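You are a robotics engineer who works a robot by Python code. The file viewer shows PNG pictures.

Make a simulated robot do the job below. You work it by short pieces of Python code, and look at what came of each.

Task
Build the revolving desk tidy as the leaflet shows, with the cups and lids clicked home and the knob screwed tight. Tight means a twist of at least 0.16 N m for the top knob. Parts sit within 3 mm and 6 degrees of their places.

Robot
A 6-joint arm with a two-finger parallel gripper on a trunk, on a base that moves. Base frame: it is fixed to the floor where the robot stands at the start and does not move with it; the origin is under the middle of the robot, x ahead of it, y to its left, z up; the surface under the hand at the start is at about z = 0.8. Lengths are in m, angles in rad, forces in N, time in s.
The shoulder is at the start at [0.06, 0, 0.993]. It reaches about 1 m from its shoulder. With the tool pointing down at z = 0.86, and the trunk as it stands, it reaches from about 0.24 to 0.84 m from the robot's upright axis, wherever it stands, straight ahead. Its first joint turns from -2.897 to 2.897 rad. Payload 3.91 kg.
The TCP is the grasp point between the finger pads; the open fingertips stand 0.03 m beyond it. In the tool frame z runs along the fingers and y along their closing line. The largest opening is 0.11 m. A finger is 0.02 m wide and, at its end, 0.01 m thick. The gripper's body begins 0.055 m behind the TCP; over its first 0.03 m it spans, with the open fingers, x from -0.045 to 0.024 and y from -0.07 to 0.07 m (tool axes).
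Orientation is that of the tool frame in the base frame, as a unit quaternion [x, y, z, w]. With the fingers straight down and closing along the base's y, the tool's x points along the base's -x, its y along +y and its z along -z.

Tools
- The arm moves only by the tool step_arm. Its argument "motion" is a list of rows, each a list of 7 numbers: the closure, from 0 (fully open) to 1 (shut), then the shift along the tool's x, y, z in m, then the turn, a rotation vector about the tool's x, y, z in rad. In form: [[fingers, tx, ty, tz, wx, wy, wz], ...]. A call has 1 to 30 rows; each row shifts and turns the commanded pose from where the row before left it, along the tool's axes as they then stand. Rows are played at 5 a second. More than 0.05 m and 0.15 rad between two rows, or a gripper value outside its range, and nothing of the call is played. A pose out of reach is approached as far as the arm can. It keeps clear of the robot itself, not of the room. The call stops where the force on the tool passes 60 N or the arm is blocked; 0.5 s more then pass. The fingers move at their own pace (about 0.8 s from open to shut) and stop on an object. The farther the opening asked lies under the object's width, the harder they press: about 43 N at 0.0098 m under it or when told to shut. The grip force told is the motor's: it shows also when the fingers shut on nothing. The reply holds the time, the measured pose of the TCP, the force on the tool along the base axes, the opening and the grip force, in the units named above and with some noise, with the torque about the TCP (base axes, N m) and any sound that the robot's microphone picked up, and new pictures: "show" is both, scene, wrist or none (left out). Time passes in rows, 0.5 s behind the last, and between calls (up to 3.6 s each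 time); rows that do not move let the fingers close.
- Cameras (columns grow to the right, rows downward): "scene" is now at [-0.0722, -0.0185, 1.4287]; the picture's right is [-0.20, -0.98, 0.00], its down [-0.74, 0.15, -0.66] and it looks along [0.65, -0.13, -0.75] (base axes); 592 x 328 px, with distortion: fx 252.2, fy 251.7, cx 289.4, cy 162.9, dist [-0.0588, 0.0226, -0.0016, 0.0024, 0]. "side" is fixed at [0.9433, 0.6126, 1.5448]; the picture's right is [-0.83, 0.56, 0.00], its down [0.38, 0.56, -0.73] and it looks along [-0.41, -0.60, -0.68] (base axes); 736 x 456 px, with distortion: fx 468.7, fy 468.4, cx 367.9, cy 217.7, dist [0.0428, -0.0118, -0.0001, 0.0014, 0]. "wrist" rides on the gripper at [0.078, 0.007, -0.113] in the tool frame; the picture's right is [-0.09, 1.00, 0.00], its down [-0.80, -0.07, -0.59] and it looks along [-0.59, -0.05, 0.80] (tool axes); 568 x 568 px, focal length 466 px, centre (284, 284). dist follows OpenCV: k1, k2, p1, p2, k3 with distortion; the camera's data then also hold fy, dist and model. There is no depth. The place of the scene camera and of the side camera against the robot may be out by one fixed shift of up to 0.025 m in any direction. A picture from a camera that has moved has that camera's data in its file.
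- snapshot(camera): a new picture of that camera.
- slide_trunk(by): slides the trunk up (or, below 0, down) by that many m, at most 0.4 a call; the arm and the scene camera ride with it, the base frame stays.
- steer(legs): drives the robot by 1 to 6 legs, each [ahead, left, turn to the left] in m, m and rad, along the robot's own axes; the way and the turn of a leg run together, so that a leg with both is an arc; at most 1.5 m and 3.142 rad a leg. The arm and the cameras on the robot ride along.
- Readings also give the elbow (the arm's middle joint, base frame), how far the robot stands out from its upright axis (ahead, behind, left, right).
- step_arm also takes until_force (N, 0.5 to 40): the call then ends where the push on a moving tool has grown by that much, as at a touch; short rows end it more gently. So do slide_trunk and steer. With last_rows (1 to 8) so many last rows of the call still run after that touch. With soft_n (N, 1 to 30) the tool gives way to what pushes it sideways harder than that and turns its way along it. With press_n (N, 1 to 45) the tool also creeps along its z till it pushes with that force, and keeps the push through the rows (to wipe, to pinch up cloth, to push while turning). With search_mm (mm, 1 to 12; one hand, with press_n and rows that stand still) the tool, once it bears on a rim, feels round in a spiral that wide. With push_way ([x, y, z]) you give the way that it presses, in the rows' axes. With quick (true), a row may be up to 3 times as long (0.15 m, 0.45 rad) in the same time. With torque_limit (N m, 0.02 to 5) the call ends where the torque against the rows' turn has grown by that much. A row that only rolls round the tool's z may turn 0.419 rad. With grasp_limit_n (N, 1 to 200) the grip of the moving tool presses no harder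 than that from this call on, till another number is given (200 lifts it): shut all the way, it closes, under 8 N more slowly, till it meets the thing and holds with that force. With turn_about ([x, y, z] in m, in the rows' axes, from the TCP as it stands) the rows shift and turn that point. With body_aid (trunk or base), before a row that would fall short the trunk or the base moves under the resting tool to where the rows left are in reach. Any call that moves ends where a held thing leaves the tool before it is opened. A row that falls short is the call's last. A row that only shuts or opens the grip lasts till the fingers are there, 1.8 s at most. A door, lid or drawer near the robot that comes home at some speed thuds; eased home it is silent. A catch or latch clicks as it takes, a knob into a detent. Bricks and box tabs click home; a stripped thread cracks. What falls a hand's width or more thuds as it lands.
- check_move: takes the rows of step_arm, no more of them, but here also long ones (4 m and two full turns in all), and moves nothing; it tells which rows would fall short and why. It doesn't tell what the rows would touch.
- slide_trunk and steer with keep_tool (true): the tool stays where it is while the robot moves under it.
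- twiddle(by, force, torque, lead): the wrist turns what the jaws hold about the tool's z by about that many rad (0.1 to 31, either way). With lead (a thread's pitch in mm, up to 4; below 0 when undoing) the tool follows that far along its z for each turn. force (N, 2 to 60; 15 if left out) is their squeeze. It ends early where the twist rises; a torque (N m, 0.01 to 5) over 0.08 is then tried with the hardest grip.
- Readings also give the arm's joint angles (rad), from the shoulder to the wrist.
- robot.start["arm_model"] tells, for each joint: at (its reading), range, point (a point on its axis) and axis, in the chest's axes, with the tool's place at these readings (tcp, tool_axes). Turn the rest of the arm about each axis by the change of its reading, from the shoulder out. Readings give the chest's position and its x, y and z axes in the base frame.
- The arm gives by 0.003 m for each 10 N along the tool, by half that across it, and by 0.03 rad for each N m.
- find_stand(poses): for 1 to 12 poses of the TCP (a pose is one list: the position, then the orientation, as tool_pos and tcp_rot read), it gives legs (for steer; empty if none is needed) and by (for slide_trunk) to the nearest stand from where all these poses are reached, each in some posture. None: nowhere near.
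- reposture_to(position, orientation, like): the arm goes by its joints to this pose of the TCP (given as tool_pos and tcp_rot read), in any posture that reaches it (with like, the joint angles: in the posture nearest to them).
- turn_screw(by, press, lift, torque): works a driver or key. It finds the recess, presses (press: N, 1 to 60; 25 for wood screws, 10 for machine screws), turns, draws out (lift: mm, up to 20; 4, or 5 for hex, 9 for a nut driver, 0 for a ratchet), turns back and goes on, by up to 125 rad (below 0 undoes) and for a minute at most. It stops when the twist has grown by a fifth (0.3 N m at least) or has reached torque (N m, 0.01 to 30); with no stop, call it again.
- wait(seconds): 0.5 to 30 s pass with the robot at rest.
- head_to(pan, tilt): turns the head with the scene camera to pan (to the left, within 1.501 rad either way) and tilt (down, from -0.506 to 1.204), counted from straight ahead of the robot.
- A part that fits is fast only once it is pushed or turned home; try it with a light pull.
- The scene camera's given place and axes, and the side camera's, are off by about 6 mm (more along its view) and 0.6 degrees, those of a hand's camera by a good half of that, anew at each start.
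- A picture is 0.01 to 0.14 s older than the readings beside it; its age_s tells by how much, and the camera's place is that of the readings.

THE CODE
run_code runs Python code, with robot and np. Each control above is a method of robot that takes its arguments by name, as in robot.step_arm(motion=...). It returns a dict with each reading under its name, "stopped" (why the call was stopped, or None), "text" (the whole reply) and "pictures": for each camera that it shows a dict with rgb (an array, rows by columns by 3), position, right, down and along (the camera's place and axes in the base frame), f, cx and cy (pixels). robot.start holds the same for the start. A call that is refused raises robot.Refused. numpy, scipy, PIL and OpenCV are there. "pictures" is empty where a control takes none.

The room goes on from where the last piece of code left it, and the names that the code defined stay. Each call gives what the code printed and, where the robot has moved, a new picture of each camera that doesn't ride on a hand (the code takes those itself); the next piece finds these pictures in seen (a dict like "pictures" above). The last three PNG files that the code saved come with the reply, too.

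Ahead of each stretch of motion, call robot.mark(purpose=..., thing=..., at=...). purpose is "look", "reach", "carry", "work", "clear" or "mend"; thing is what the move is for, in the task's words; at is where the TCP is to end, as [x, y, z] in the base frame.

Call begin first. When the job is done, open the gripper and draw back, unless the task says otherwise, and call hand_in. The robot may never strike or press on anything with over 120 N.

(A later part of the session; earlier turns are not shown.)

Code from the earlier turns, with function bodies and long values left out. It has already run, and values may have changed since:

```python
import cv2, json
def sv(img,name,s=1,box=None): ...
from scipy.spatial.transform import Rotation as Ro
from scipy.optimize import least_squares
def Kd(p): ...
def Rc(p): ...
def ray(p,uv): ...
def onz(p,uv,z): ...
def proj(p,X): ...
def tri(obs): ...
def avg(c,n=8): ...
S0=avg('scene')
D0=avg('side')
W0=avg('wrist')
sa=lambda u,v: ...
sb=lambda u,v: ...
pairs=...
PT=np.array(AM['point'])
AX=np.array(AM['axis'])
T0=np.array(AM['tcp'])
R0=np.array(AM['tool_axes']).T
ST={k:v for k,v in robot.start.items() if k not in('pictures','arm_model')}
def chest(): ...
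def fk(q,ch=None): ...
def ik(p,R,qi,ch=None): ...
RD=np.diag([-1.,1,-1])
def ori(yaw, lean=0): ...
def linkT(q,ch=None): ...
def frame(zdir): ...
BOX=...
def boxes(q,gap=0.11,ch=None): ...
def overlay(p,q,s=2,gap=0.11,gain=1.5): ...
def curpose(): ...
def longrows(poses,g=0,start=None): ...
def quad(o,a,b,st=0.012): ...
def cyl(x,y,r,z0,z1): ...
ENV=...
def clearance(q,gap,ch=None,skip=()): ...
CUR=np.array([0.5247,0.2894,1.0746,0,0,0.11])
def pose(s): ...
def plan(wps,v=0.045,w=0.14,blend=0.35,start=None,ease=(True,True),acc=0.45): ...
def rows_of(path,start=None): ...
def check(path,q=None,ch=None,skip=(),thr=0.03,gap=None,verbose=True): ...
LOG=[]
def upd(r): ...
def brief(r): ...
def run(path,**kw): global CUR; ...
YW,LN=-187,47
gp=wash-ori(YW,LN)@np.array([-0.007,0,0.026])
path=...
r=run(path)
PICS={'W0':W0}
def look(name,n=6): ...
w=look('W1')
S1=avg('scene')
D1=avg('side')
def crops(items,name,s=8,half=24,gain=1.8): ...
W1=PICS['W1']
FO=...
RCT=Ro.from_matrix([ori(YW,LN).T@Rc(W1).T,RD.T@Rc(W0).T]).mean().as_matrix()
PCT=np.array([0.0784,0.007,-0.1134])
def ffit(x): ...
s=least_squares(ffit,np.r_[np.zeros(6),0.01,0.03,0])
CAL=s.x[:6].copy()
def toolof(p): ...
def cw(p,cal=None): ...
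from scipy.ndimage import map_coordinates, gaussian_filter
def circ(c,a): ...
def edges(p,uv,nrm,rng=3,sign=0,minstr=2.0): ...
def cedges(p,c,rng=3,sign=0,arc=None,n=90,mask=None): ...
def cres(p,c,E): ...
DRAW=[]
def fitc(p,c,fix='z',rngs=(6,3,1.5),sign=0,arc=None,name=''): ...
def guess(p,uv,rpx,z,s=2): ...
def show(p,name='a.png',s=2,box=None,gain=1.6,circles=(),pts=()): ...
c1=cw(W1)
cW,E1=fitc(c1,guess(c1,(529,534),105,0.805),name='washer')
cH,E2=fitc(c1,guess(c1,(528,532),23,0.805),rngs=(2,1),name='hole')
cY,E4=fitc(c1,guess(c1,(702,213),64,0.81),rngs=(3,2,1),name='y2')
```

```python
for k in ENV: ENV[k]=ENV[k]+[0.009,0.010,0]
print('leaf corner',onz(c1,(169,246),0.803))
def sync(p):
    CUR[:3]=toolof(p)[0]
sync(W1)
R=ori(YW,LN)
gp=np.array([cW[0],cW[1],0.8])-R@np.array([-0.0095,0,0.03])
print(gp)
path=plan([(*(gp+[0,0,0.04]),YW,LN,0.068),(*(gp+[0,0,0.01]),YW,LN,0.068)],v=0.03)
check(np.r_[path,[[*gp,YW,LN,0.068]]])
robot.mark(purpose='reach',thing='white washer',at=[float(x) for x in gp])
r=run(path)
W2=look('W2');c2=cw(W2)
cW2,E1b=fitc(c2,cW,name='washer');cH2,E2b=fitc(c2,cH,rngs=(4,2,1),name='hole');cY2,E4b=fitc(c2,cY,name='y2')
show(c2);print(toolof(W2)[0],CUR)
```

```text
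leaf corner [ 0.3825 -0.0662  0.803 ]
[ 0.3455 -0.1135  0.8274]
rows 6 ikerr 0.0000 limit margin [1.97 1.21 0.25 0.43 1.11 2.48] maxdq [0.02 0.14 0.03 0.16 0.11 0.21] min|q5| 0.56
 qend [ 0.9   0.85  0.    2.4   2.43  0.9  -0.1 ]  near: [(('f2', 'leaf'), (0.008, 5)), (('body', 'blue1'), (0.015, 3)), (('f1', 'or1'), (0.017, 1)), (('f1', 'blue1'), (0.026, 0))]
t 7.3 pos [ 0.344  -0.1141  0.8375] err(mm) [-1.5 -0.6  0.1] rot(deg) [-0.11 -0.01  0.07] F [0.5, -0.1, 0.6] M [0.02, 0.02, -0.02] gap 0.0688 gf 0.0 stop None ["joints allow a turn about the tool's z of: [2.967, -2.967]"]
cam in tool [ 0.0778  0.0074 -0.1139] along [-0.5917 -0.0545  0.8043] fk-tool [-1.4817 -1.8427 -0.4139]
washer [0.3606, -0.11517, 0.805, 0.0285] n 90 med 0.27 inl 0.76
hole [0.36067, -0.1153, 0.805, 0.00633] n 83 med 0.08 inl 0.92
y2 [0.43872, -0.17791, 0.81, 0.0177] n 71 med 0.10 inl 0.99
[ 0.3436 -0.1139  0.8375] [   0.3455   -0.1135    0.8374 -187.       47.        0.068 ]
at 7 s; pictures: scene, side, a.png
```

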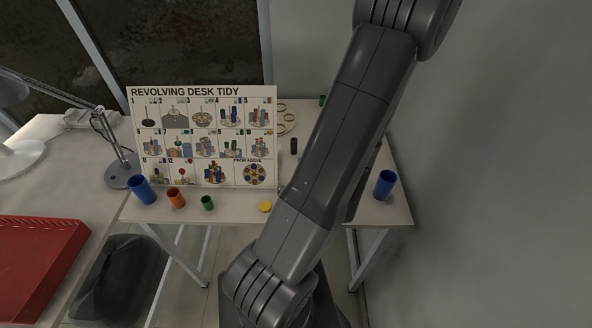

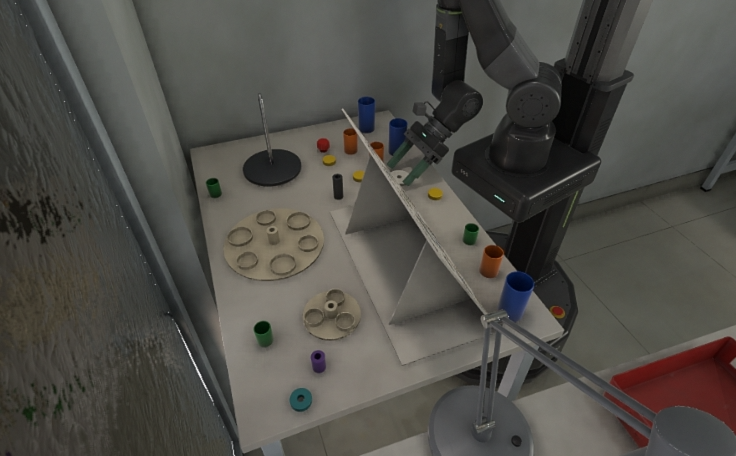

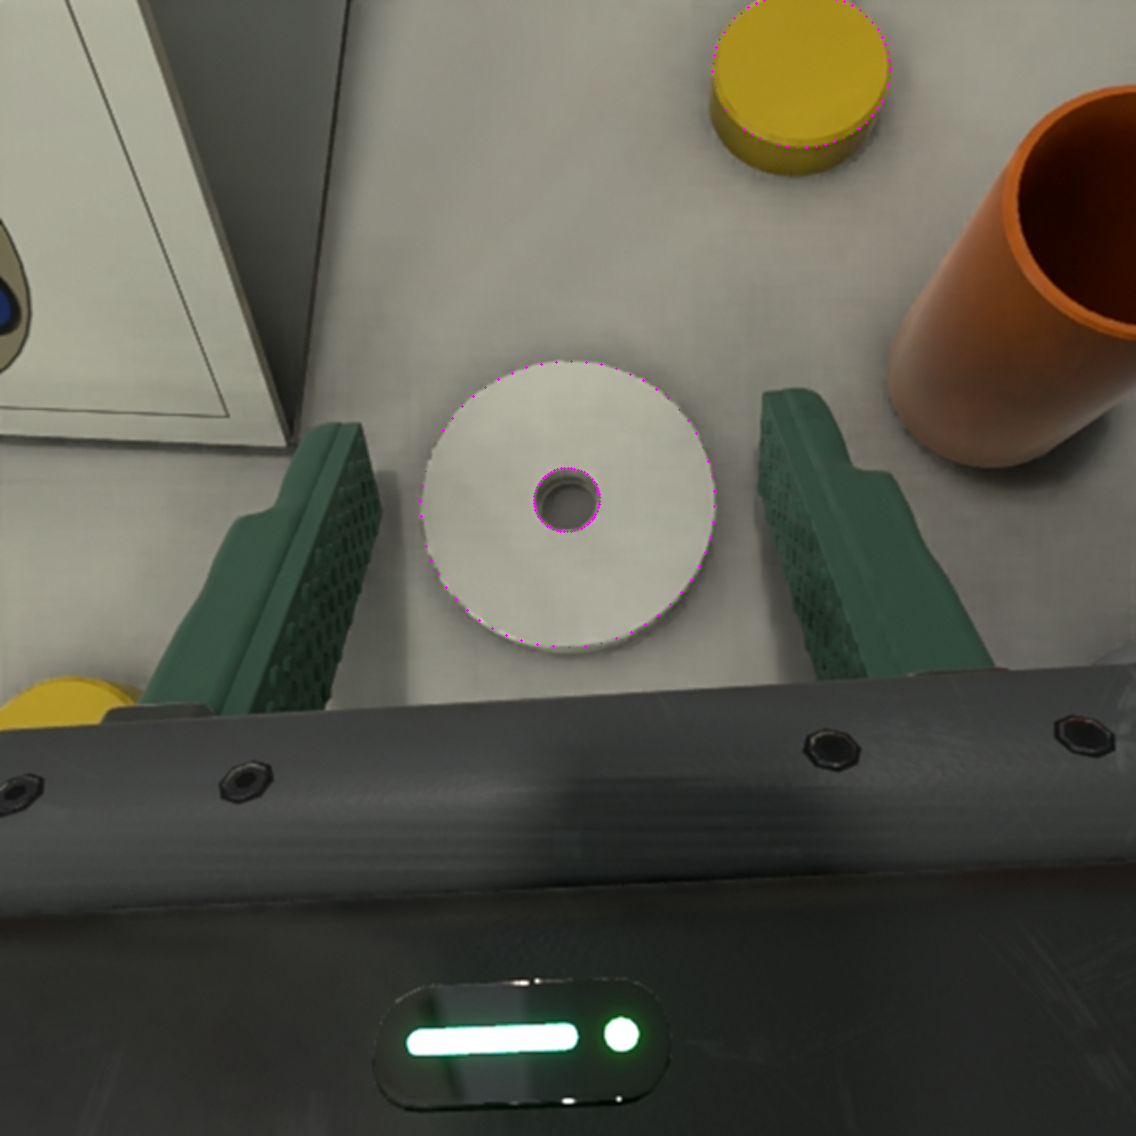

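```python
sync(W2)
z0=CUR[2]
path=np.array([[gp[0]+0.0003,gp[1],z,YW,LN,0.068] for z in [z0-0.004,z0-0.007,*np.arange(z0-0.0082,z0-0.016,-0.0012)]])
r=run(path,until_force=2.5)
W3=look('W3',3);print(toolof(W3)[0]);c3=cw(W3)
fitc(c3,[*cW[:2],0.808,0.028],name='washer')
t,R=toolof(W3);print('corner',t+R@[-0.0096,0,0.0306])
show(c3)
```

```text
t 9.0 pos [ 0.3487 -0.1121  0.8276] err(mm) [2.9 1.4 5.5] rot(deg) [-0.02 -0.22  0.12] F [-0.5, 0.1, 1.0] M [0.04, -0.06, -0.01] gap 0.0688 gf 0.0 stop stopped in row 6: the force on the tool changed by as much as was asked; the commanded pose now lies on the row's line, as far along as the tool got ["joints allow a turn about the tool's z of: [2.967, -2.793]", "stopped in row 6: the force on the tool changed by as much as was asked; the commanded pose now lies on the row's line, as far along as the tool got"]
cam in tool [ 0.0785  0.0071 -0.1141] along [-0.5938 -0.0528  0.8028] fk-tool [-1.2237 -1.2112  0.8556]
[ 0.3482 -0.1118  0.8282]
washer [0.35974, -0.1155, 0.808, 0.02789] n 82 med 0.18 inl 0.83
corner [ 0.3641 -0.1137  0.8003]
at 9 s; pictures: scene, side, a.png
```

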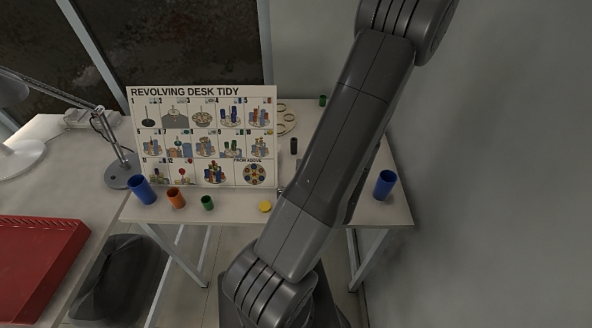

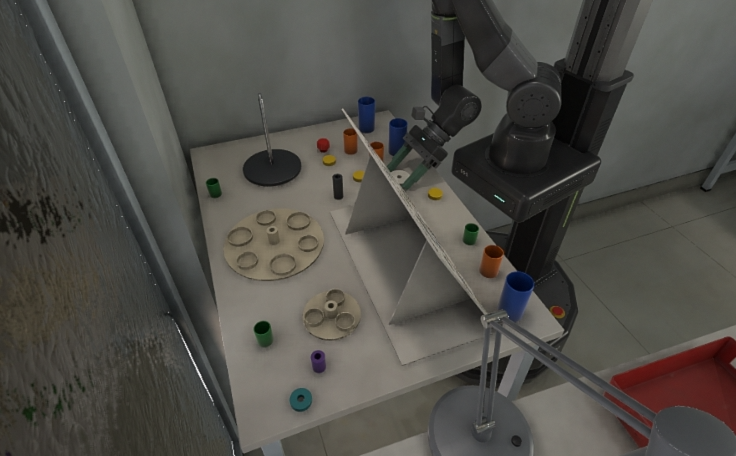

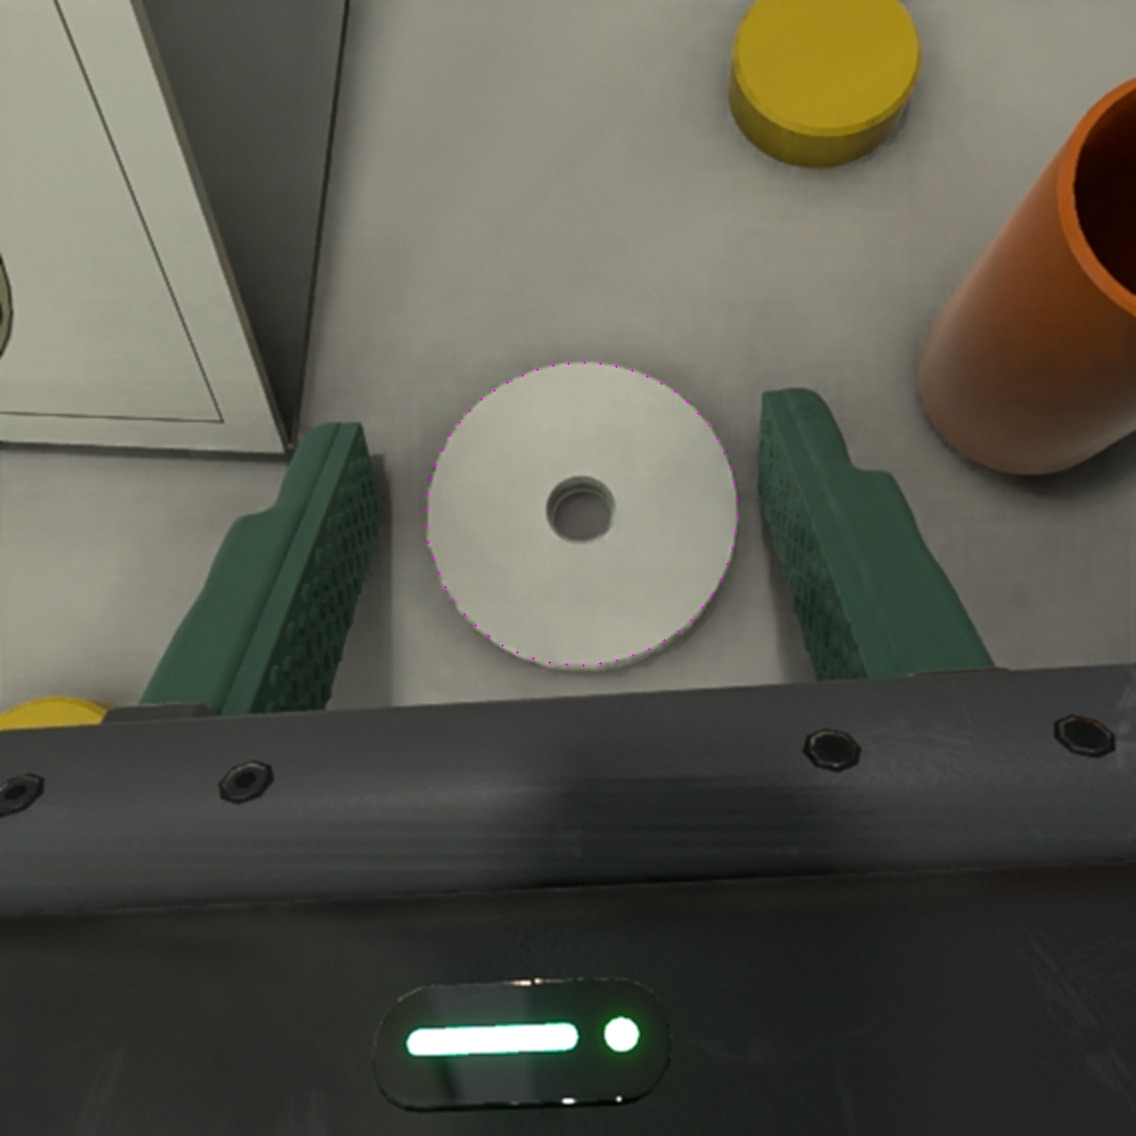

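```python
for L in [robot.start]+LOG:
    print(L['clock'],L['tool_pos'],L['chest position'],L['chest axes'][2],L['robot x, y, heading'],fk(np.array(L['joint angles']),(np.array([0,0,0.993]),np.eye(3)))[0],L['joint angles'])
print(robot.snapshot(camera='wrist')['pictures']['wrist']['position'],W3['position'])
print(S0['position'],S1['position'],seen['scene']['position'])
```

```text
0.0 [0.5247, 0.2894, 1.0746] [0.0015, 0.0005, 0.9928] [0.0009, 0.001, 1.0] [0.0018, -0.0009, -0.001] [0.5227 0.2865 1.0766] [-0.675, 0.576, 0.0, 1.136, 0.0, 1.429, 0.675]
5.5 [0.3329, -0.1266, 0.9039] [-0.0002, -0.0012, 0.9931] [0.0001, -0.0005, 1.0] [0.0018, -0.0009, -0.001] [ 0.3326 -0.1267  0.9045] [0.843, 0.34, 0.0, 2.323, 1.916, 0.536, 0.632]
7.3 [0.344, -0.1141, 0.8375] [0.0, -0.0016, 0.993] [0.0003, -0.0009, 1.0] [0.0018, -0.0009, -0.001] [ 0.3426 -0.1145  0.8373] [0.908, 0.789, 0.0, 2.402, 2.388, 0.857, -0.049]
9.0 [0.3487, -0.1121, 0.8276] [0.0, -0.0016, 0.993] [0.0003, -0.0009, 1.0] [0.0018, -0.0009, -0.001] [ 0.3475 -0.1119  0.8287] [0.888, 0.843, 0.0, 2.4, 2.435, 0.899, -0.093]
[ 0.3176 -0.1155  0.9627] [ 0.3176 -0.1155  0.9627]
[-0.0722 -0.0185  1.4287] [-0.0734 -0.0207  1.4286] [-0.073  -0.0214  1.4286]
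at 9 s; pictures: none, as the robot has not moved
```

```python
sync(W3)
s0=CUR.copy();s1=s0+[-0.003,-0.0014,0.0005,0,0,0];s1[5]=0.062
s2=s1.copy();s2[5]=0.044
robot.mark(purpose='reach',thing='white washer',at=[float(x) for x in s1[:3]])
r=run([s1,s1,s2,s2],grasp_limit_n=30)
W4=look('W4',4);print(toolof(W4)[0]);c4=cw(W4)
cW4,_=fitc(c4,[*cW[:2],0.808,0.028],name='washer')
t,R=toolof(W4);print('corner',t+R@[-0.0096,0,0.0306])
show(c4)
```

```text
t 10.3 pos [ 0.3442 -0.1136  0.8284] err(mm) [-1.  -0.4 -0.3] rot(deg) [ 0.08 -0.23  0.17] F [-1.2, -0.8, 1.6] M [-0.07, -0.03, -0.03] gap 0.0552 gf 26.6 stop None ['mean force: [0.17, -0.05, 0.77]', "joints allow a turn about the tool's z of: [2.967, -2.793]"]
cam in tool [ 0.0807  0.0061 -0.1144] along [-0.5943 -0.0511  0.8026] fk-tool [-1.033  -1.6015  0.549 ]
[ 0.3451 -0.1127  0.8307]
washer [0.36077, -0.1142, 0.808, 0.02826] n 87 med 0.27 inl 0.83
corner [ 0.3609 -0.1145  0.8029]
at 10 s; pictures: scene, side, a.png
```

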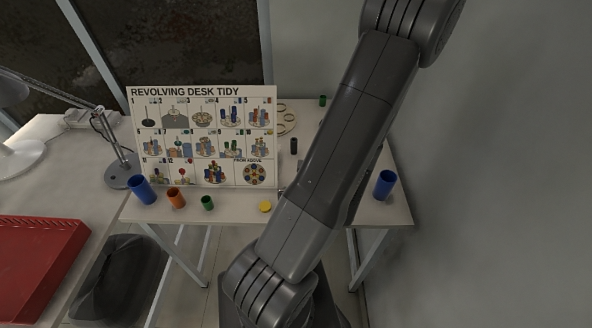

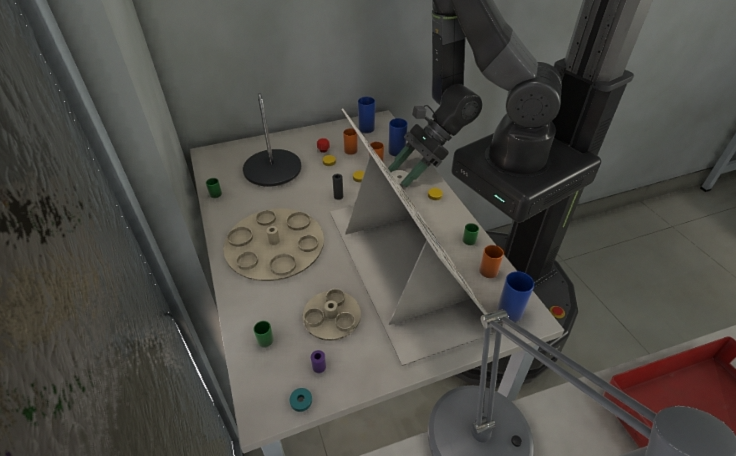

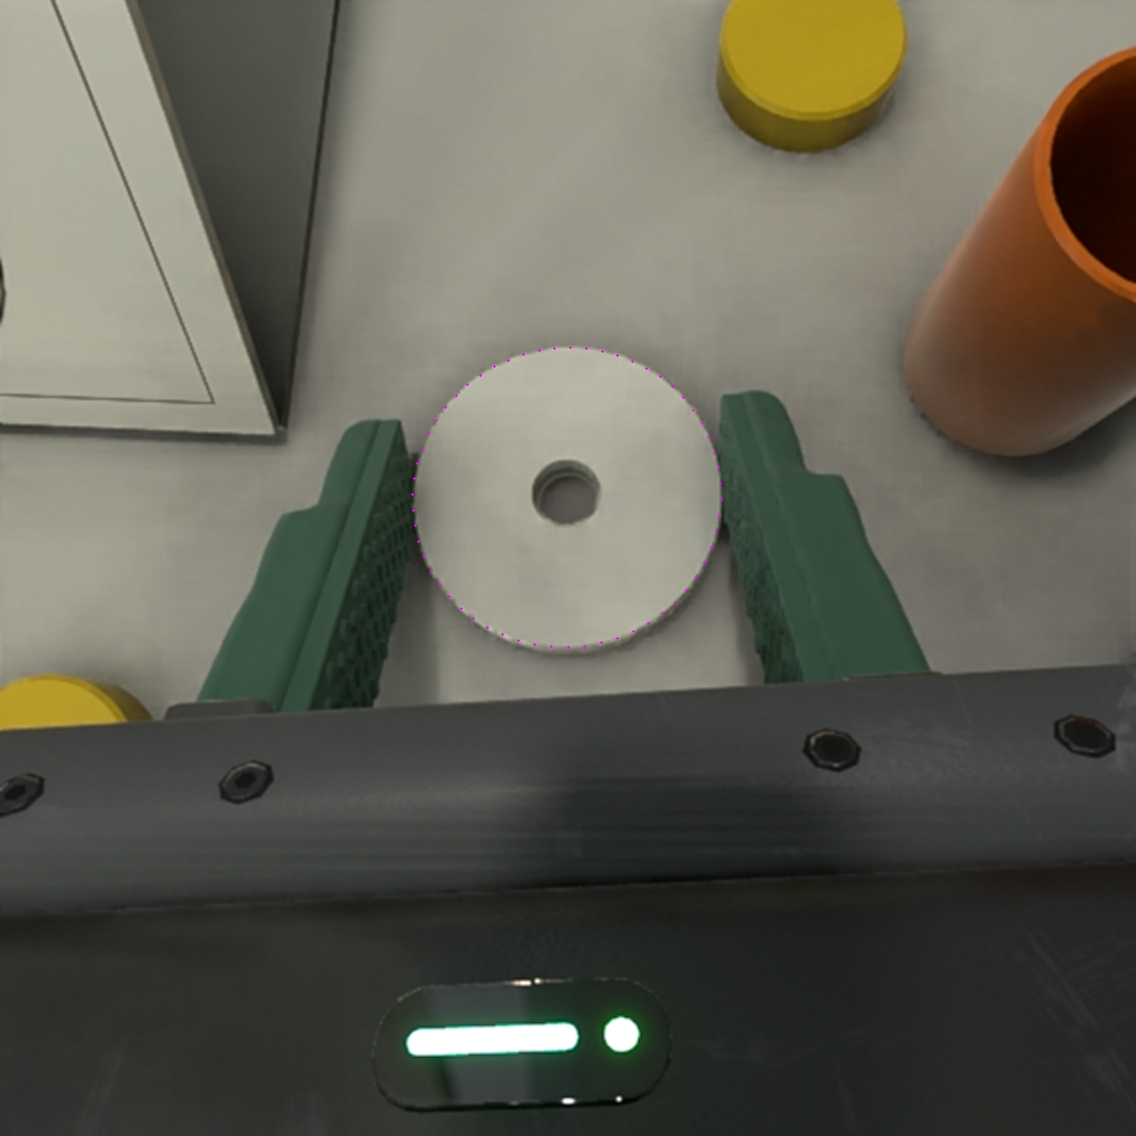

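```python
for n in ['W1','W2','W3','W4']:
    p=cw(PICS[n]);fitc(p,cY,name=n+' y2',rngs=(4,2,1.2));fitc(p,cH,name=n+' hole',rngs=(6,3,1.2));print(PICS[n]['position'],PICS[n]['age_s'],PICS[n]['along'])
DRAW.clear()
for i in range(4):
    p=robot.snapshot(camera='wrist')['pictures']['wrist'];print(p['position'],p['along'],p['age_s'])
W5=look('W5');p=cw(W5);fitc(p,cY,name=' y2',rngs=(4,2,1.2));fitc(p,[*cW[:2],0.808,0.028],name='washer');DRAW.clear()
print(toolof(W5)[0])
```

```text
W1 y2 [0.43923, -0.17827, 0.81, 0.01772] n 79 med 0.07 inl 0.97
W1 hole [0.36099, -0.11553, 0.805, 0.00617] n 86 med 0.10 inl 0.97
[ 0.3033 -0.1297  1.0391] 0.116 [ 0.1856  0.0261 -0.9823]
W2 y2 [0.43872, -0.17791, 0.81, 0.0177] n 70 med 0.09 inl 1.00
W2 hole [0.36068, -0.1153, 0.805, 0.00632] n 87 med 0.10 inl 0.87
[ 0.3131 -0.1175  0.9721] 0.112 [ 0.1901  0.0299 -0.9813]
W3 y2 [0.43836, -0.17798, 0.81, 0.01763] n 62 med 0.08 inl 1.00
W3 hole [0.3605, -0.1156, 0.805, 0.00632] n 84 med 0.07 inl 0.87
[ 0.3176 -0.1155  0.9627] 0.105 [ 0.191   0.0302 -0.9811]
W4 y2 [0.44104, -0.17791, 0.81, 0.01787] n 56 med 0.10 inl 1.00
W4 hole [0.36169, -0.11429, 0.805, 0.00636] n 87 med 0.15 inl 0.83
[ 0.3145 -0.1164  0.9653] 0.106 [ 0.1904  0.0305 -0.9812]
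[ 0.3145 -0.1164  0.9653] [ 0.1904  0.0305 -0.9812] 0.106
[ 0.3145 -0.1164  0.9653] [ 0.1904  0.0305 -0.9812] 0.106
[ 0.3145 -0.1164  0.9653] [ 0.1904  0.0305 -0.9812] 0.106
[ 0.3145 -0.1164  0.9653] [ 0.1904  0.0305 -0.9812] 0.106
cam in tool [ 0.0807  0.0061 -0.1144] along [-0.5943 -0.0511  0.8026] fk-tool [-1.033  -1.6015  0.549 ]
 y2 [0.44104, -0.17791, 0.81, 0.01787] n 56 med 0.09 inl 1.00
washer [0.36077, -0.11421, 0.808, 0.02826] n 87 med 0.28 inl 0.84
[ 0.3451 -0.1127  0.8307]
at 10 s; pictures: none, as the robot has not moved
```

```python
def src(p,k):
    st=p.get('st',robot.start)
    if k=='cam':
        R=Rc(p).T@RCT.T;return p['position']-R@PCT,R
    if k=='tool': return np.array(st['tool_pos']),Ro.from_quat(st['tcp_rot']).as_matrix()
    if k=='fk': return fk(np.array(st['joint angles']),(np.array(st['chest position']),np.array(st['chest axes']).T))[:2]
for k in ['cam','tool','fk']:
    toolof=lambda p:src(p,k)
    for n in ['W1','W2','W3','W4']:
        t,R=toolof(PICS[n]);print(t,np.degrees(Ro.from_matrix(R@ori(YW,LN).T).as_rotvec()).round(2),end=' ')
        fitc(cw(PICS[n]),cY,name=k+n,rngs=(6,4,2,1.2))
DRAW.clear()
```

```text
[ 0.3332 -0.1266  0.9044] [-0.11  0.09 -0.01] camW1 [0.43923, -0.17827, 0.81, 0.01772] n 79 med 0.07 inl 0.97
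[ 0.3436 -0.1139  0.8375] [ 0.1  -0.18  0.08] camW2 [0.43872, -0.17791, 0.81, 0.0177] n 70 med 0.09 inl 1.00
[ 0.3482 -0.1118  0.8282] [ 0.13 -0.23  0.04] camW3 [0.43836, -0.17798, 0.81, 0.01763] n 62 med 0.08 inl 1.00
[ 0.3451 -0.1127  0.8307] [ 0.12 -0.2   0.14] camW4 [0.44104, -0.17791, 0.81, 0.01787] n 55 med 0.11 inl 1.00
[ 0.3329 -0.1266  0.9039] [-0.07  0.03 -0.03] toolW1 [0.43876, -0.17815, 0.81, 0.0177] n 79 med 0.07 inl 0.97
[ 0.344  -0.1141  0.8375] [-0.11 -0.01  0.07] toolW2 [0.43897, -0.17826, 0.81, 0.01769] n 70 med 0.08 inl 1.00
[ 0.3487 -0.1121  0.8276] [-0.02 -0.22  0.12] toolW3 [0.43865, -0.17802, 0.81, 0.0176] n 62 med 0.10 inl 1.00
[ 0.3442 -0.1136  0.8284] [ 0.08 -0.23  0.17] toolW4 [0.4385, -0.17797, 0.81, 0.01763] n 56 med 0.11 inl 1.00
[ 0.3324 -0.1279  0.9045] [-0.06  0.09  0.03] fkW1 [0.43851, -0.17939, 0.81, 0.01773] n 79 med 0.07 inl 0.97
[ 0.3425 -0.1159  0.8371] [-0.02 -0.09  0.03] fkW2 [0.4372, -0.17999, 0.81, 0.01765] n 70 med 0.08 inl 1.00
[ 0.3475 -0.1133  0.8285] [-0.06 -0.22  0.09] fkW3 [0.43805, -0.17964, 0.81, 0.0177] n 62 med 0.10 inl 1.00
[ 0.3432 -0.1152  0.8289] [ 0.03 -0.2   0.08] fkW4 [0.43779, -0.17993, 0.81, 0.01769] n 56 med 0.12 inl 1.00
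at 10 s; pictures: none, as the robot has not moved
```

```python
def toolof(p):
    return src(p,'tool')[0],Ro.from_matrix([src(p,k)[1] for k in('cam','tool','fk')]).mean().as_matrix()
def sync(p=None):
    CUR[:3]=ST['tool_pos']
c4=cw(W4);cW4,_=fitc(c4,[*cW[:2],0.808,0.028],name='washer');DRAW.clear()
t,R=toolof(W4);HOLD=R.T@(np.array([cW4[0],cW4[1],0.8])-t);print('hold (bottom centre in tool)',HOLD)
sync()
def tcp_for(X,yaw,lean,hold=None):
    return np.array(X,float)-ori(yaw,lean)@(HOLD if hold is None else hold)
def S(X,yaw,lean,gap,hold=None): return np.r_[tcp_for(X,yaw,lean,hold),yaw,lean,gap]
rod=np.array([0.606,-0.333,1.015]);Y2=-162
fw=-np.array([np.cos(np.radians(Y2)),np.sin(np.radians(Y2)),0])
g=0.044
path=plan([S((cW4[0],cW4[1],0.92),YW,LN,g),S((0.43,-0.25,1.03),Y2-3,LN,g),S(rod-fw*0.05+[0,0,0.022],Y2,LN,g)],blend=[(0.4,0.45),0.45],v=0.04)
check(path)
print(robot.check_move(motion=rows_of(path[:30]))['text'])
robot.mark(purpose='carry',thing='white washer',at=[float(x) for x in tcp_for((rod[0],rod[1],0.812),Y2,LN)])
r=run(path)
W6=look('W6');c6=cw(W6);show(c6,pts=[rod,(rod[0],rod[1],0.812)])
```

```text
washer [0.35927, -0.11519, 0.808, 0.02786] n 87 med 0.26 inl 0.83
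hold (bottom centre in tool) [-0.0105 -0.0002  0.0304]
Traceback (most recent call last):
  File "code15", line 15, in <module>
    path=plan([S((cW4[0],cW4[1],0.92),YW,LN,g),S((0.43,-0.25,1.03),Y2-3,LN,g),S(rod-fw*0.05+[0,0,0.022],Y2,LN,g)],blend=[(0.4,0.45),0.45],v=0.04)
  File "code5", line 43, in plan
    bl=blend if np.ndim(blend) else [blend]*len(W)
                ~~~~~~~^^^^^^^
ValueError: setting an array element with a sequence. The requested array has an inhomogeneous shape after 1 dimensions. The detected shape was (2,) + inhomogeneous part.
at 10 s; pictures: none, as the robot has not moved
```

```python
_plan=plan
def plan(wps,blend=0.35,**kw):
    if isinstance(blend,list): blend=[(b,b) if np.isscalar(b) else b for b in blend]
    return _plan(wps,blend=blend,**kw)
def cm(path):
    t=robot.check_move(motion=rows_of(path[::int(np.ceil(len(path)/29))].tolist()+[path[-1]]))['text'];print(t);return t.startswith('every')
path=plan([S((cW4[0],cW4[1],0.92),YW,LN,g),S((0.43,-0.25,1.03),Y2-3,LN,g),S(rod-fw*0.05+[0,0,0.022],Y2,LN,g)],blend=[(0.4,0.45),0.45],v=0.04)
check(path)
assert cm(path)
robot.mark(purpose='carry',thing='white washer',at=[float(x) for x in tcp_for((rod[0],rod[1],0.812),Y2,LN)])
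r=run(path)
W6=look('W6');c6=cw(W6);show(c6,pts=[rod,(rod[0],rod[1],0.812)])
```

```text
rows 14 ikerr 0.0000 limit margin [1.97 1.3  0.25 0.47 0.94 1.26] maxdq [0.11 0.24 0.12 0.44 0.19 0.55] min|q5| 0.40
 qend [0.77 0.58 0.   1.22 0.83 1.07 1.74]  near: [(('body', 'blue1'), (0.015, 0)), (('wrist', 'wallR'), (0.016, 13)), (('f2', 'leaf'), (0.022, 0))]
every row is in reach
t 14.2 pos [ 0.5423 -0.3524  1.0635] err(mm) [-1.9  0.9 -2. ] rot(deg) [0.02 0.1  0.09] F [-0.2, -0.8, -0.1] M [-0.04, 0.01, 0.04] gap 0.0552 gf 27.2 stop None ["joints allow a turn about the tool's z of: [1.222, -4.712]"]
cam in tool [ 0.0804  0.0084 -0.113 ] along [-0.5914 -0.0526  0.8047] fk-tool [ 0.3312 -0.6696 -0.1283]
at 14 s; pictures: scene, side, a.png
```

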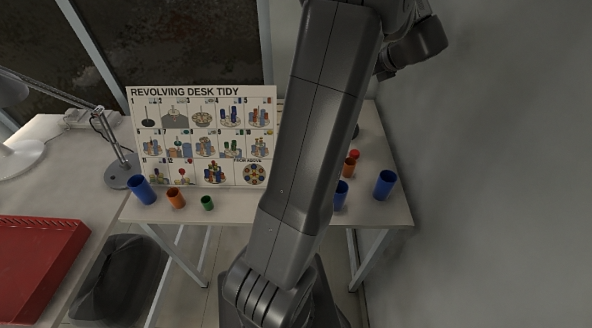

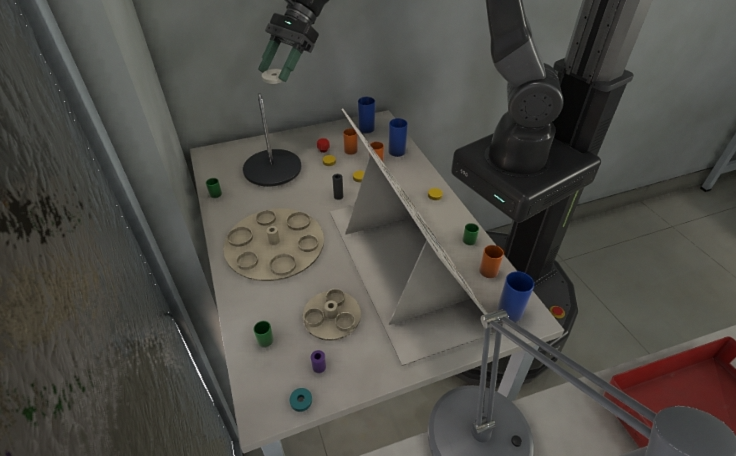

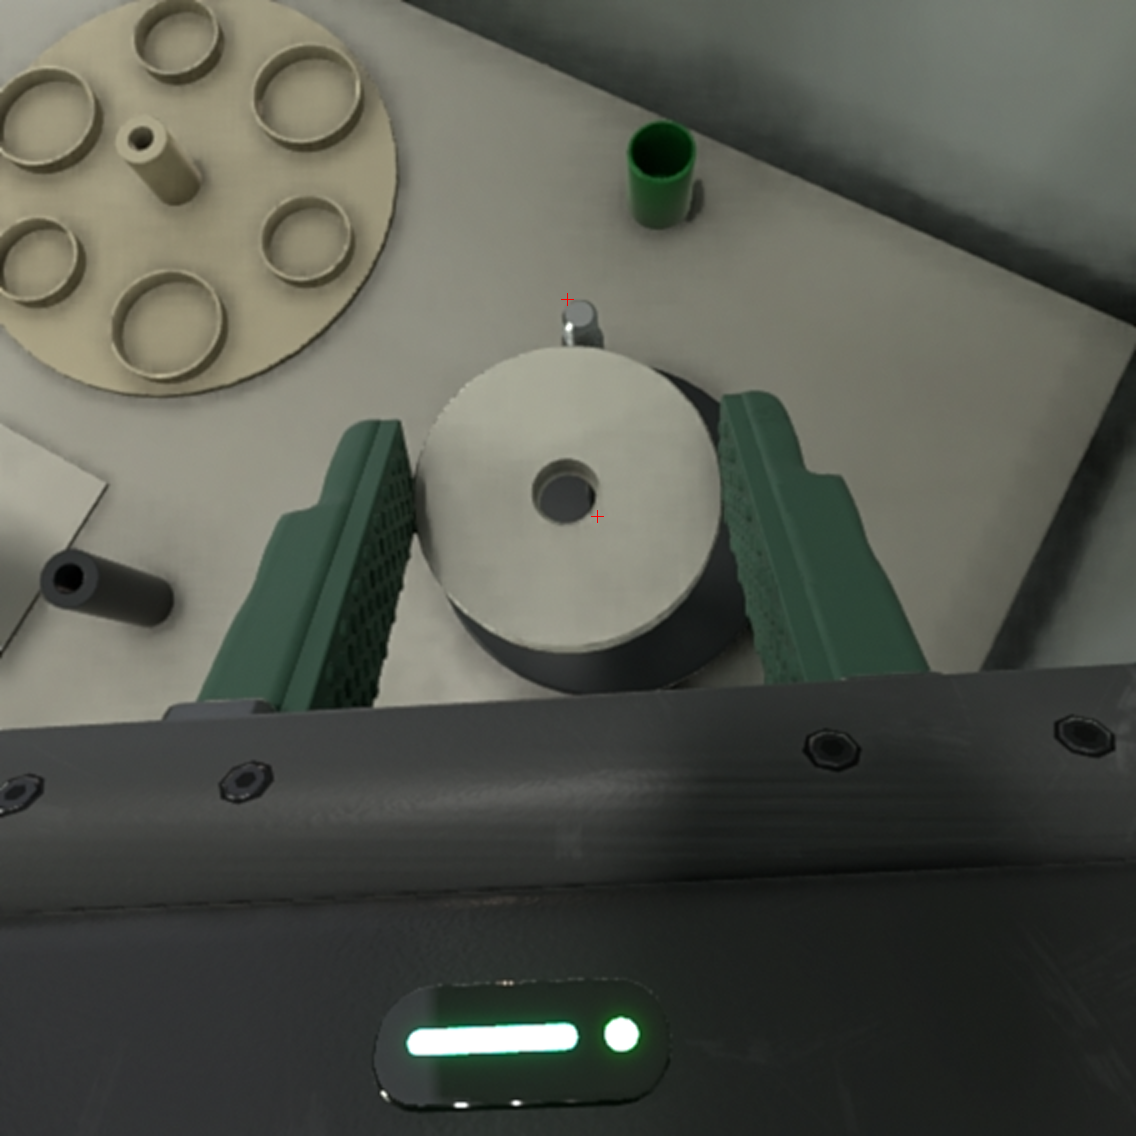

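```python
w2=lambda u,v:((u+.5)/2-.5,(v+.5)/2-.5)
c1=cw(W1);c2=cw(W2)
OBS={'hub':[(c6,w2(141,138)),('D',sb(306,480))],
'black':[(c6,w2(68,578)),('D',sb(502,319)),('S',sa(738,316))],
'green':[(c6,w2(661,149)),('D',sb(128,335)),('S',sa(852,146))],
'rod':[(c6,w2(580,314)),('D',sb(269,73)),('S',sa(951,70))],
'stand':[(c6,w2(107,484)),('D',sb(482,427))],
'r1':[(c6,w2(307,238)),('D',sb(288,440))],'r2':[(c6,w2(167,325)),('D',sb(385,449))],'r3':[(c6,w2(35,260)),('D',sb(414,516))],
'r4':[(c6,w2(46,115)),('D',sb(338,580))],'r5':[(c6,w2(177,36)),('D',sb(232,568))],'r6':[(c6,w2(307,92)),('D',sb(209,496))],
'wash':[(c1,w2(528,532)),(c2,w2(567,499)),('D',sb(688,320)),('S',sa(748,521))],
'y3':[(c1,w2(1042,47)),('D',sb(477,267)),('S',sa(907,381))],
'y2':[(c1,w2(702,213)),(c2,w2(801,69)),('S',sa(799,428))],
'or1':[(c1,w2(896,353)),('S',sa(857,447)),('D',sb(620,226))]}
for k in ['rodbot','y1','blue1top','blue2top','or2top','blue3top','leafTR','tabFR','tabNR']:
    OBS[k]=[('S',sa(*pairs[k][0])),('D',sb(*pairs[k][1]))]
def mod(p,x):
    o=dict(p);M=Ro.from_rotvec(x[:3]).as_matrix()@Rc(p).T;o['right'],o['down'],o['along']=M.T;o['position']=p['position']+x[3:6];return o
def baf(x,out=False):
    C={'D':mod(D0,x[:6]),'S':mod(S0,x[6:])};res=[];pts={}
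    for k,ob in OBS.items():
        ob=[(C[p] if isinstance(p,str) else p,uv,isinstance(p,str)) for p,uv in ob]
        A=np.zeros((3,3));b=np.zeros(3)
        for p,uv,fx in ob:
            v=ray(p,uv);M=(np.eye(3)-np.outer(v,v))*(1 if fx else 5);A+=M;b+=M@p['position']
        X=np.linalg.solve(A,b);pts[k]=X
        for p,uv,fx in ob: res+=list((proj(p,X)-uv)/(0.4 if fx else 0.7))
    if out: return pts
    return np.r_[res,x[:3]/0.01,x[3:6]/0.015,x[6:9]/0.01,x[9:]/0.015]
s=least_squares(baf,np.zeros(12),loss='soft_l1');print(s.x,np.abs(s.fun).mean(),np.abs(s.fun).max())
XD,XS=s.x[:6],s.x[6:]
PTS=baf(s.x,True)
for k,v in PTS.items(): print(k,v)
Dc=mod(D0,XD)
for k,(uv,z) in {'small_hubtop':((482,707),0.835),'green_far_left':((278,773),0.84),'purple':((443,858),0.835),'teal':((392,985),0.808),'green_near':((905,475),0.84),'orange_left':((971,547),0.86)}.items():
    print(k,onz(Dc,sb(*uv),z))
t,R=toolof(W6);hb=t+R@HOLD
fitc(c6,[*hb[:2],hb[2]+0.008,0.028],name='held');print(hb)
fitc(c6,[*PTS['rod'],0.003],rngs=(1.5,1),name='rodtop')
show(c6,s=6,box=(210,130,370,290))
```

```text
[-0.0005 -0.0047 -0.0039  0.0073 -0.0011 -0.0001  0.0118  0.0009 -0.0117  0.0096  0.0099  0.0033] 0.28027909800647755 1.1825133975111088
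hub [ 0.7189 -0.0933  0.8408]
black [ 0.5213 -0.1461  0.864 ]
green [ 0.7629 -0.3218  0.8414]
rod [ 0.6034 -0.3365  1.0144]
stand [ 0.568  -0.108   0.8018]
r1 [ 0.702  -0.1684  0.8132]
r2 [ 0.6456 -0.1172  0.8132]
r3 [ 0.6621 -0.0432  0.8131]
r4 [ 0.7358 -0.0205  0.8126]
r5 [ 0.7908 -0.0715  0.8133]
r6 [ 0.775  -0.1453  0.8136]
wash [ 0.3597 -0.1159  0.8094]
y3 [ 0.4673 -0.2798  0.8107]
y2 [ 0.4387 -0.1783  0.8099]
or1 [ 0.3701 -0.2005  0.8608]
rodbot [ 0.6051 -0.3379  0.8183]
y1 [ 0.3268 -0.0162  0.8098]
blue1top [ 0.2908 -0.2149  0.8918]
blue2top [ 0.2945 -0.3574  0.8904]
or2top [ 0.3918 -0.2909  0.8596]
blue3top [0.4312 0.3238 0.8901]
leafTR [ 0.5271 -0.0987  1.0651]
tabFR [ 0.7485 -0.5483  0.8008]
tabNR [ 0.1791 -0.4062  0.7982]
small_hubtop [0.7161 0.1426 0.835 ]
green_far_left [0.84   0.1181 0.84  ]
purple [0.7872 0.2182 0.835 ]
teal [0.8415 0.2535 0.808 ]
green_near [0.3653 0.1446 0.84  ]
orange_left [0.3937 0.2317 0.86  ]
held [0.55654, -0.34761, 1.04305, 0.02811] n 63 med 0.31 inl 0.76
[ 0.5565 -0.3475  1.035 ]
rodtop [0.60346, -0.33632, 1.01439, 0.00293] n 65 med 0.08 inl 0.94
at 14 s; pictures: a.png
```

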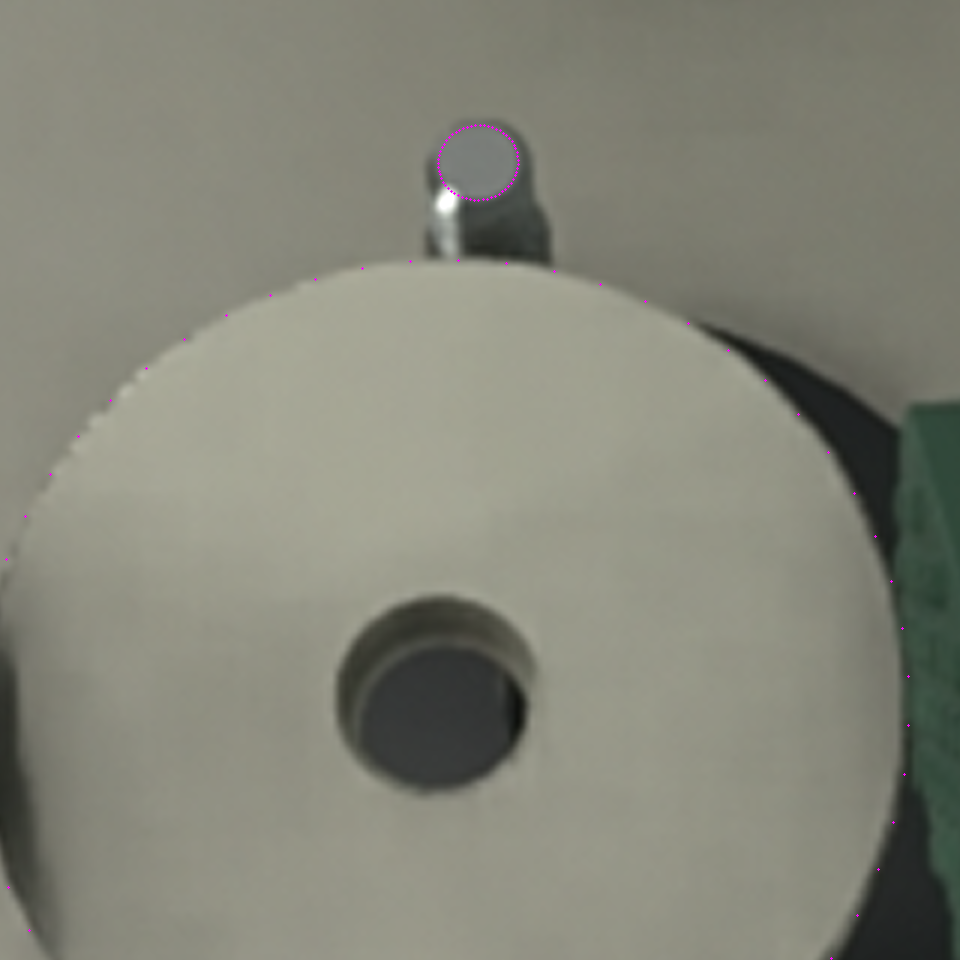

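```python
rod=np.array([0.6035,-0.3364,1.0144])
OBJ={'blue1':(0.291,-0.215,0.025,0.09),'blue2':(0.2945,-0.357,0.025,0.09),'blue3':(0.431,0.324,0.025,0.09),
'or1':(0.370,-0.2005,0.019,0.06),'or2':(0.392,-0.291,0.019,0.06),'or3':(0.394,0.232,0.019,0.06),
'g1':(0.763,-0.322,0.016,0.04),'g2':(0.365,0.145,0.016,0.04),'g3':(0.84,0.118,0.016,0.04),
'black':(0.521,-0.146,0.011,0.064),'purple':(0.787,0.218,0.011,0.035),'teal':(0.8415,0.2535,0.017,0.008),'knob':(0.451,-0.336,0.017,0.028),
'y1':(0.327,-0.016,0.018,0.01),'y2':(0.4387,-0.178,0.018,0.01),'y3':(0.467,-0.28,0.018,0.01)}
for k,(x,y,r_,h) in OBJ.items(): ENV[k]=cyl(x,y,r_,0.8,0.8+h)
ENV['rod']=cyl(rod[0],rod[1],0.005,0.81,1.0144);ENV['base']=cyl(rod[0],rod[1],0.072,0.8,0.812)
def minclear(path,skip=(),gap=None):
    q=np.array(ST['joint angles']);m=9
    for s in path:
        q,e=ik(*pose(s),q);m=min(m,min(clearance(q,s[5] if gap is None else gap,None,skip).values()))
    return m
def go(path,skip=(),need=0.012,gap=None,**kw):
    check(path,skip=skip,gap=gap)
    assert minclear(path,skip,gap)>=need,'too near'
    assert cm(path)
    return run(path,**kw)
sync();Y2=-170
path=plan([S(rod+[-0.004,0,0.016],Y2,LN,g),S(rod+[0,0,0.005],Y2,LN,g)],v=0.02)
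r=go(path,gap=0.056)
W7=look('W7');c7=cw(W7);t,R=toolof(W7);hb=t+R@HOLD;print(hb)
show(c7,s=10,box=(235,200,335,300),pts=[rod,hb])
```

```text
rows 5 ikerr 0.0000 limit margin [2.1  1.46 1.19 2.03 0.97 1.1 ] maxdq [0.04 0.01 0.   0.02 0.07 0.07] min|q5| 0.87
 qend [0.68 0.6  0.   1.24 0.8  0.87 1.89]  near: [(('wrist', 'wallR'), (0.021, 0)), (('f1', 'rod'), (0.024, 4)), (('f2', 'rod'), (0.024, 4))]
every row is in reach
t 15.7 pos [ 0.5905 -0.341   1.0477] err(mm) [ 1.8 -1.8 -0.2] rot(deg) [0.29 0.02 0.27] F [0.0, 0.3, -0.7] M [0.0, 0.0, 0.0] gap 0.0552 gf 26.7 stop None ["joints allow a turn about the tool's z of: [1.047, -4.887]"]
cam in tool [ 0.0793  0.0062 -0.1139] along [-0.5938 -0.0527  0.8029] fk-tool [-1.1068  0.3342 -0.3108]
[ 0.6053 -0.338   1.0193]
at 16 s; pictures: scene, side, a.png
```

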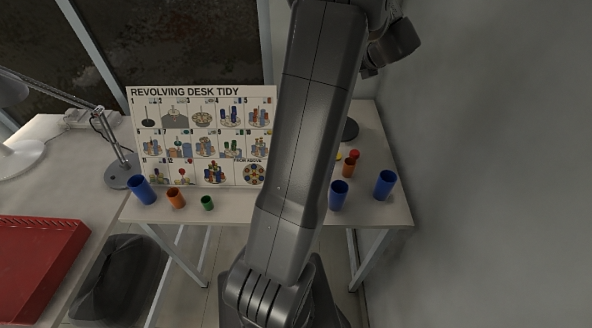

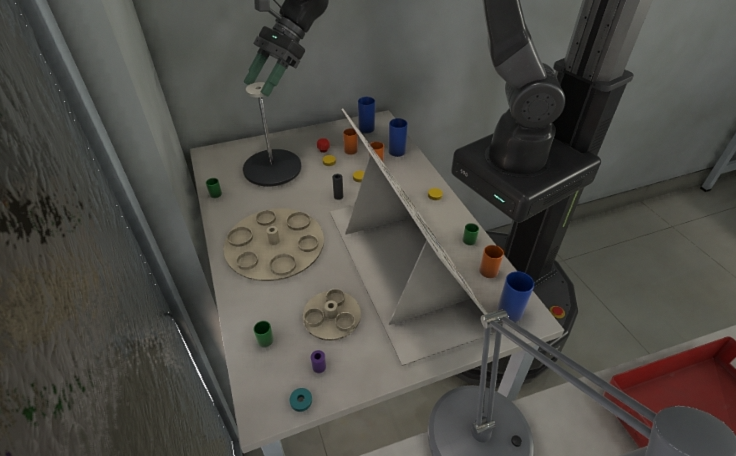

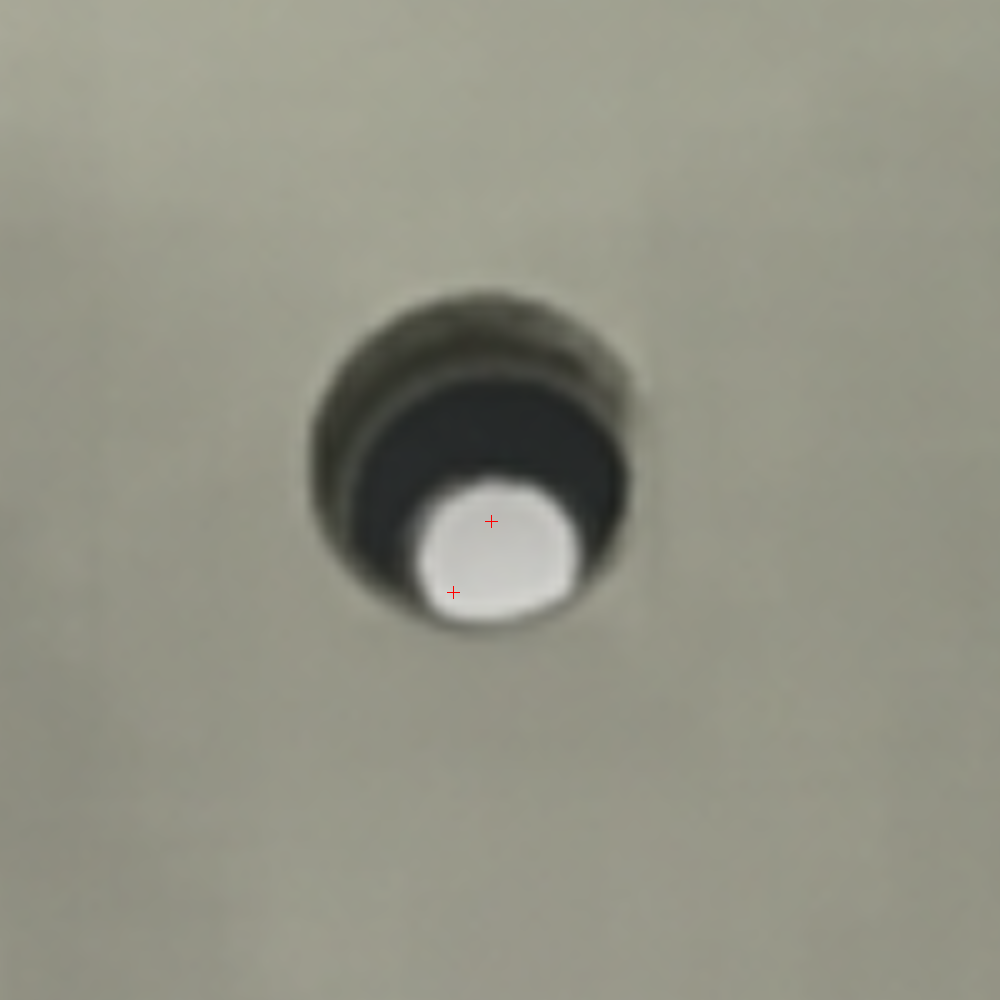

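```python
W8=look('W8');print(W7['position'],W8['position'])
for p in (W7,W8):
    c=cw(p);t,R=toolof(p);hb=t+R@HOLD
    cr,_=fitc(c,[*onz(c,(235+49.5,200+55.5),rod[2]),0.003],rngs=(2,1),arc=[(-20,200)],name='rod');print((cr[:3]-hb)*1e3)
for n in ('W6','W7'):
    for k in ('cam','tool','fk'): 
        t,R=src(PICS[n],k);print(n,k,t,np.degrees(Ro.from_matrix(R@pose(PICS[n]['cur'])[1].T).as_rotvec()).round(2))
    fitc(cw(PICS[n]),[*PTS['green'],0.016],rngs=(4,2,1),name='green');fitc(cw(PICS[n]),[*PTS['hub'][:2],0.803,0.105],rngs=(6,2,1),arc=[(-120,40)],name='tray')
    print(PICS[n]['st']['chest position'],PICS[n]['st']['chest axes'])
show(cw(W8))
```

```text
cam in tool [ 0.0793  0.0062 -0.1139] along [-0.5938 -0.0527  0.8029] fk-tool [-1.1068  0.3342 -0.3108]
[ 0.5629 -0.353   1.1833] [ 0.5629 -0.353   1.1833]
rod [0.605, -0.33795, 1.0144, 0.0031] n 56 med 0.06 inl 1.00
[-0.2698  0.029  -4.854 ]
rod [0.605, -0.33795, 1.0144, 0.0031] n 56 med 0.06 inl 1.00
[-0.2693  0.0288 -4.854 ]
W6 cam [ 0.5446 -0.3528  1.0648] [ 0.17 -0.03  0.2 ]
W6 tool [ 0.5423 -0.3524  1.0635] [0.02 0.1  0.09]
W6 fk [ 0.5426 -0.3531  1.0634] [0.07 0.01 0.08]
green [0.76268, -0.32197, 0.84138, 0.01323] n 84 med 0.09 inl 0.96
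tray [0.71934, -0.09207, 0.803, 0.10742] n 36 med 0.09 inl 1.00
[0.0017, -0.0009, 0.9928] [[1.0, 0.0, -0.0008], [0.0, 1.0, 0.0012], [0.0008, -0.0012, 1.0]]
W7 cam [ 0.5905 -0.3399  1.0487] [0.44 0.06 0.11]
W7 tool [ 0.5905 -0.341   1.0477] [0.29 0.02 0.27]
W7 fk [ 0.5894 -0.3407  1.0474] [0.44 0.07 0.12]
green [0.7642, -0.32364, 0.84138, 0.01336] n 76 med 0.16 inl 0.93
tray [0.72078, -0.09398, 0.803, 0.1073] n 36 med 0.09 inl 1.00
[0.0018, -0.0009, 0.9928] [[1.0, 0.0, -0.0009], [0.0, 1.0, 0.0012], [0.0009, -0.0012, 1.0]]
at 16 s; pictures: a.png
```

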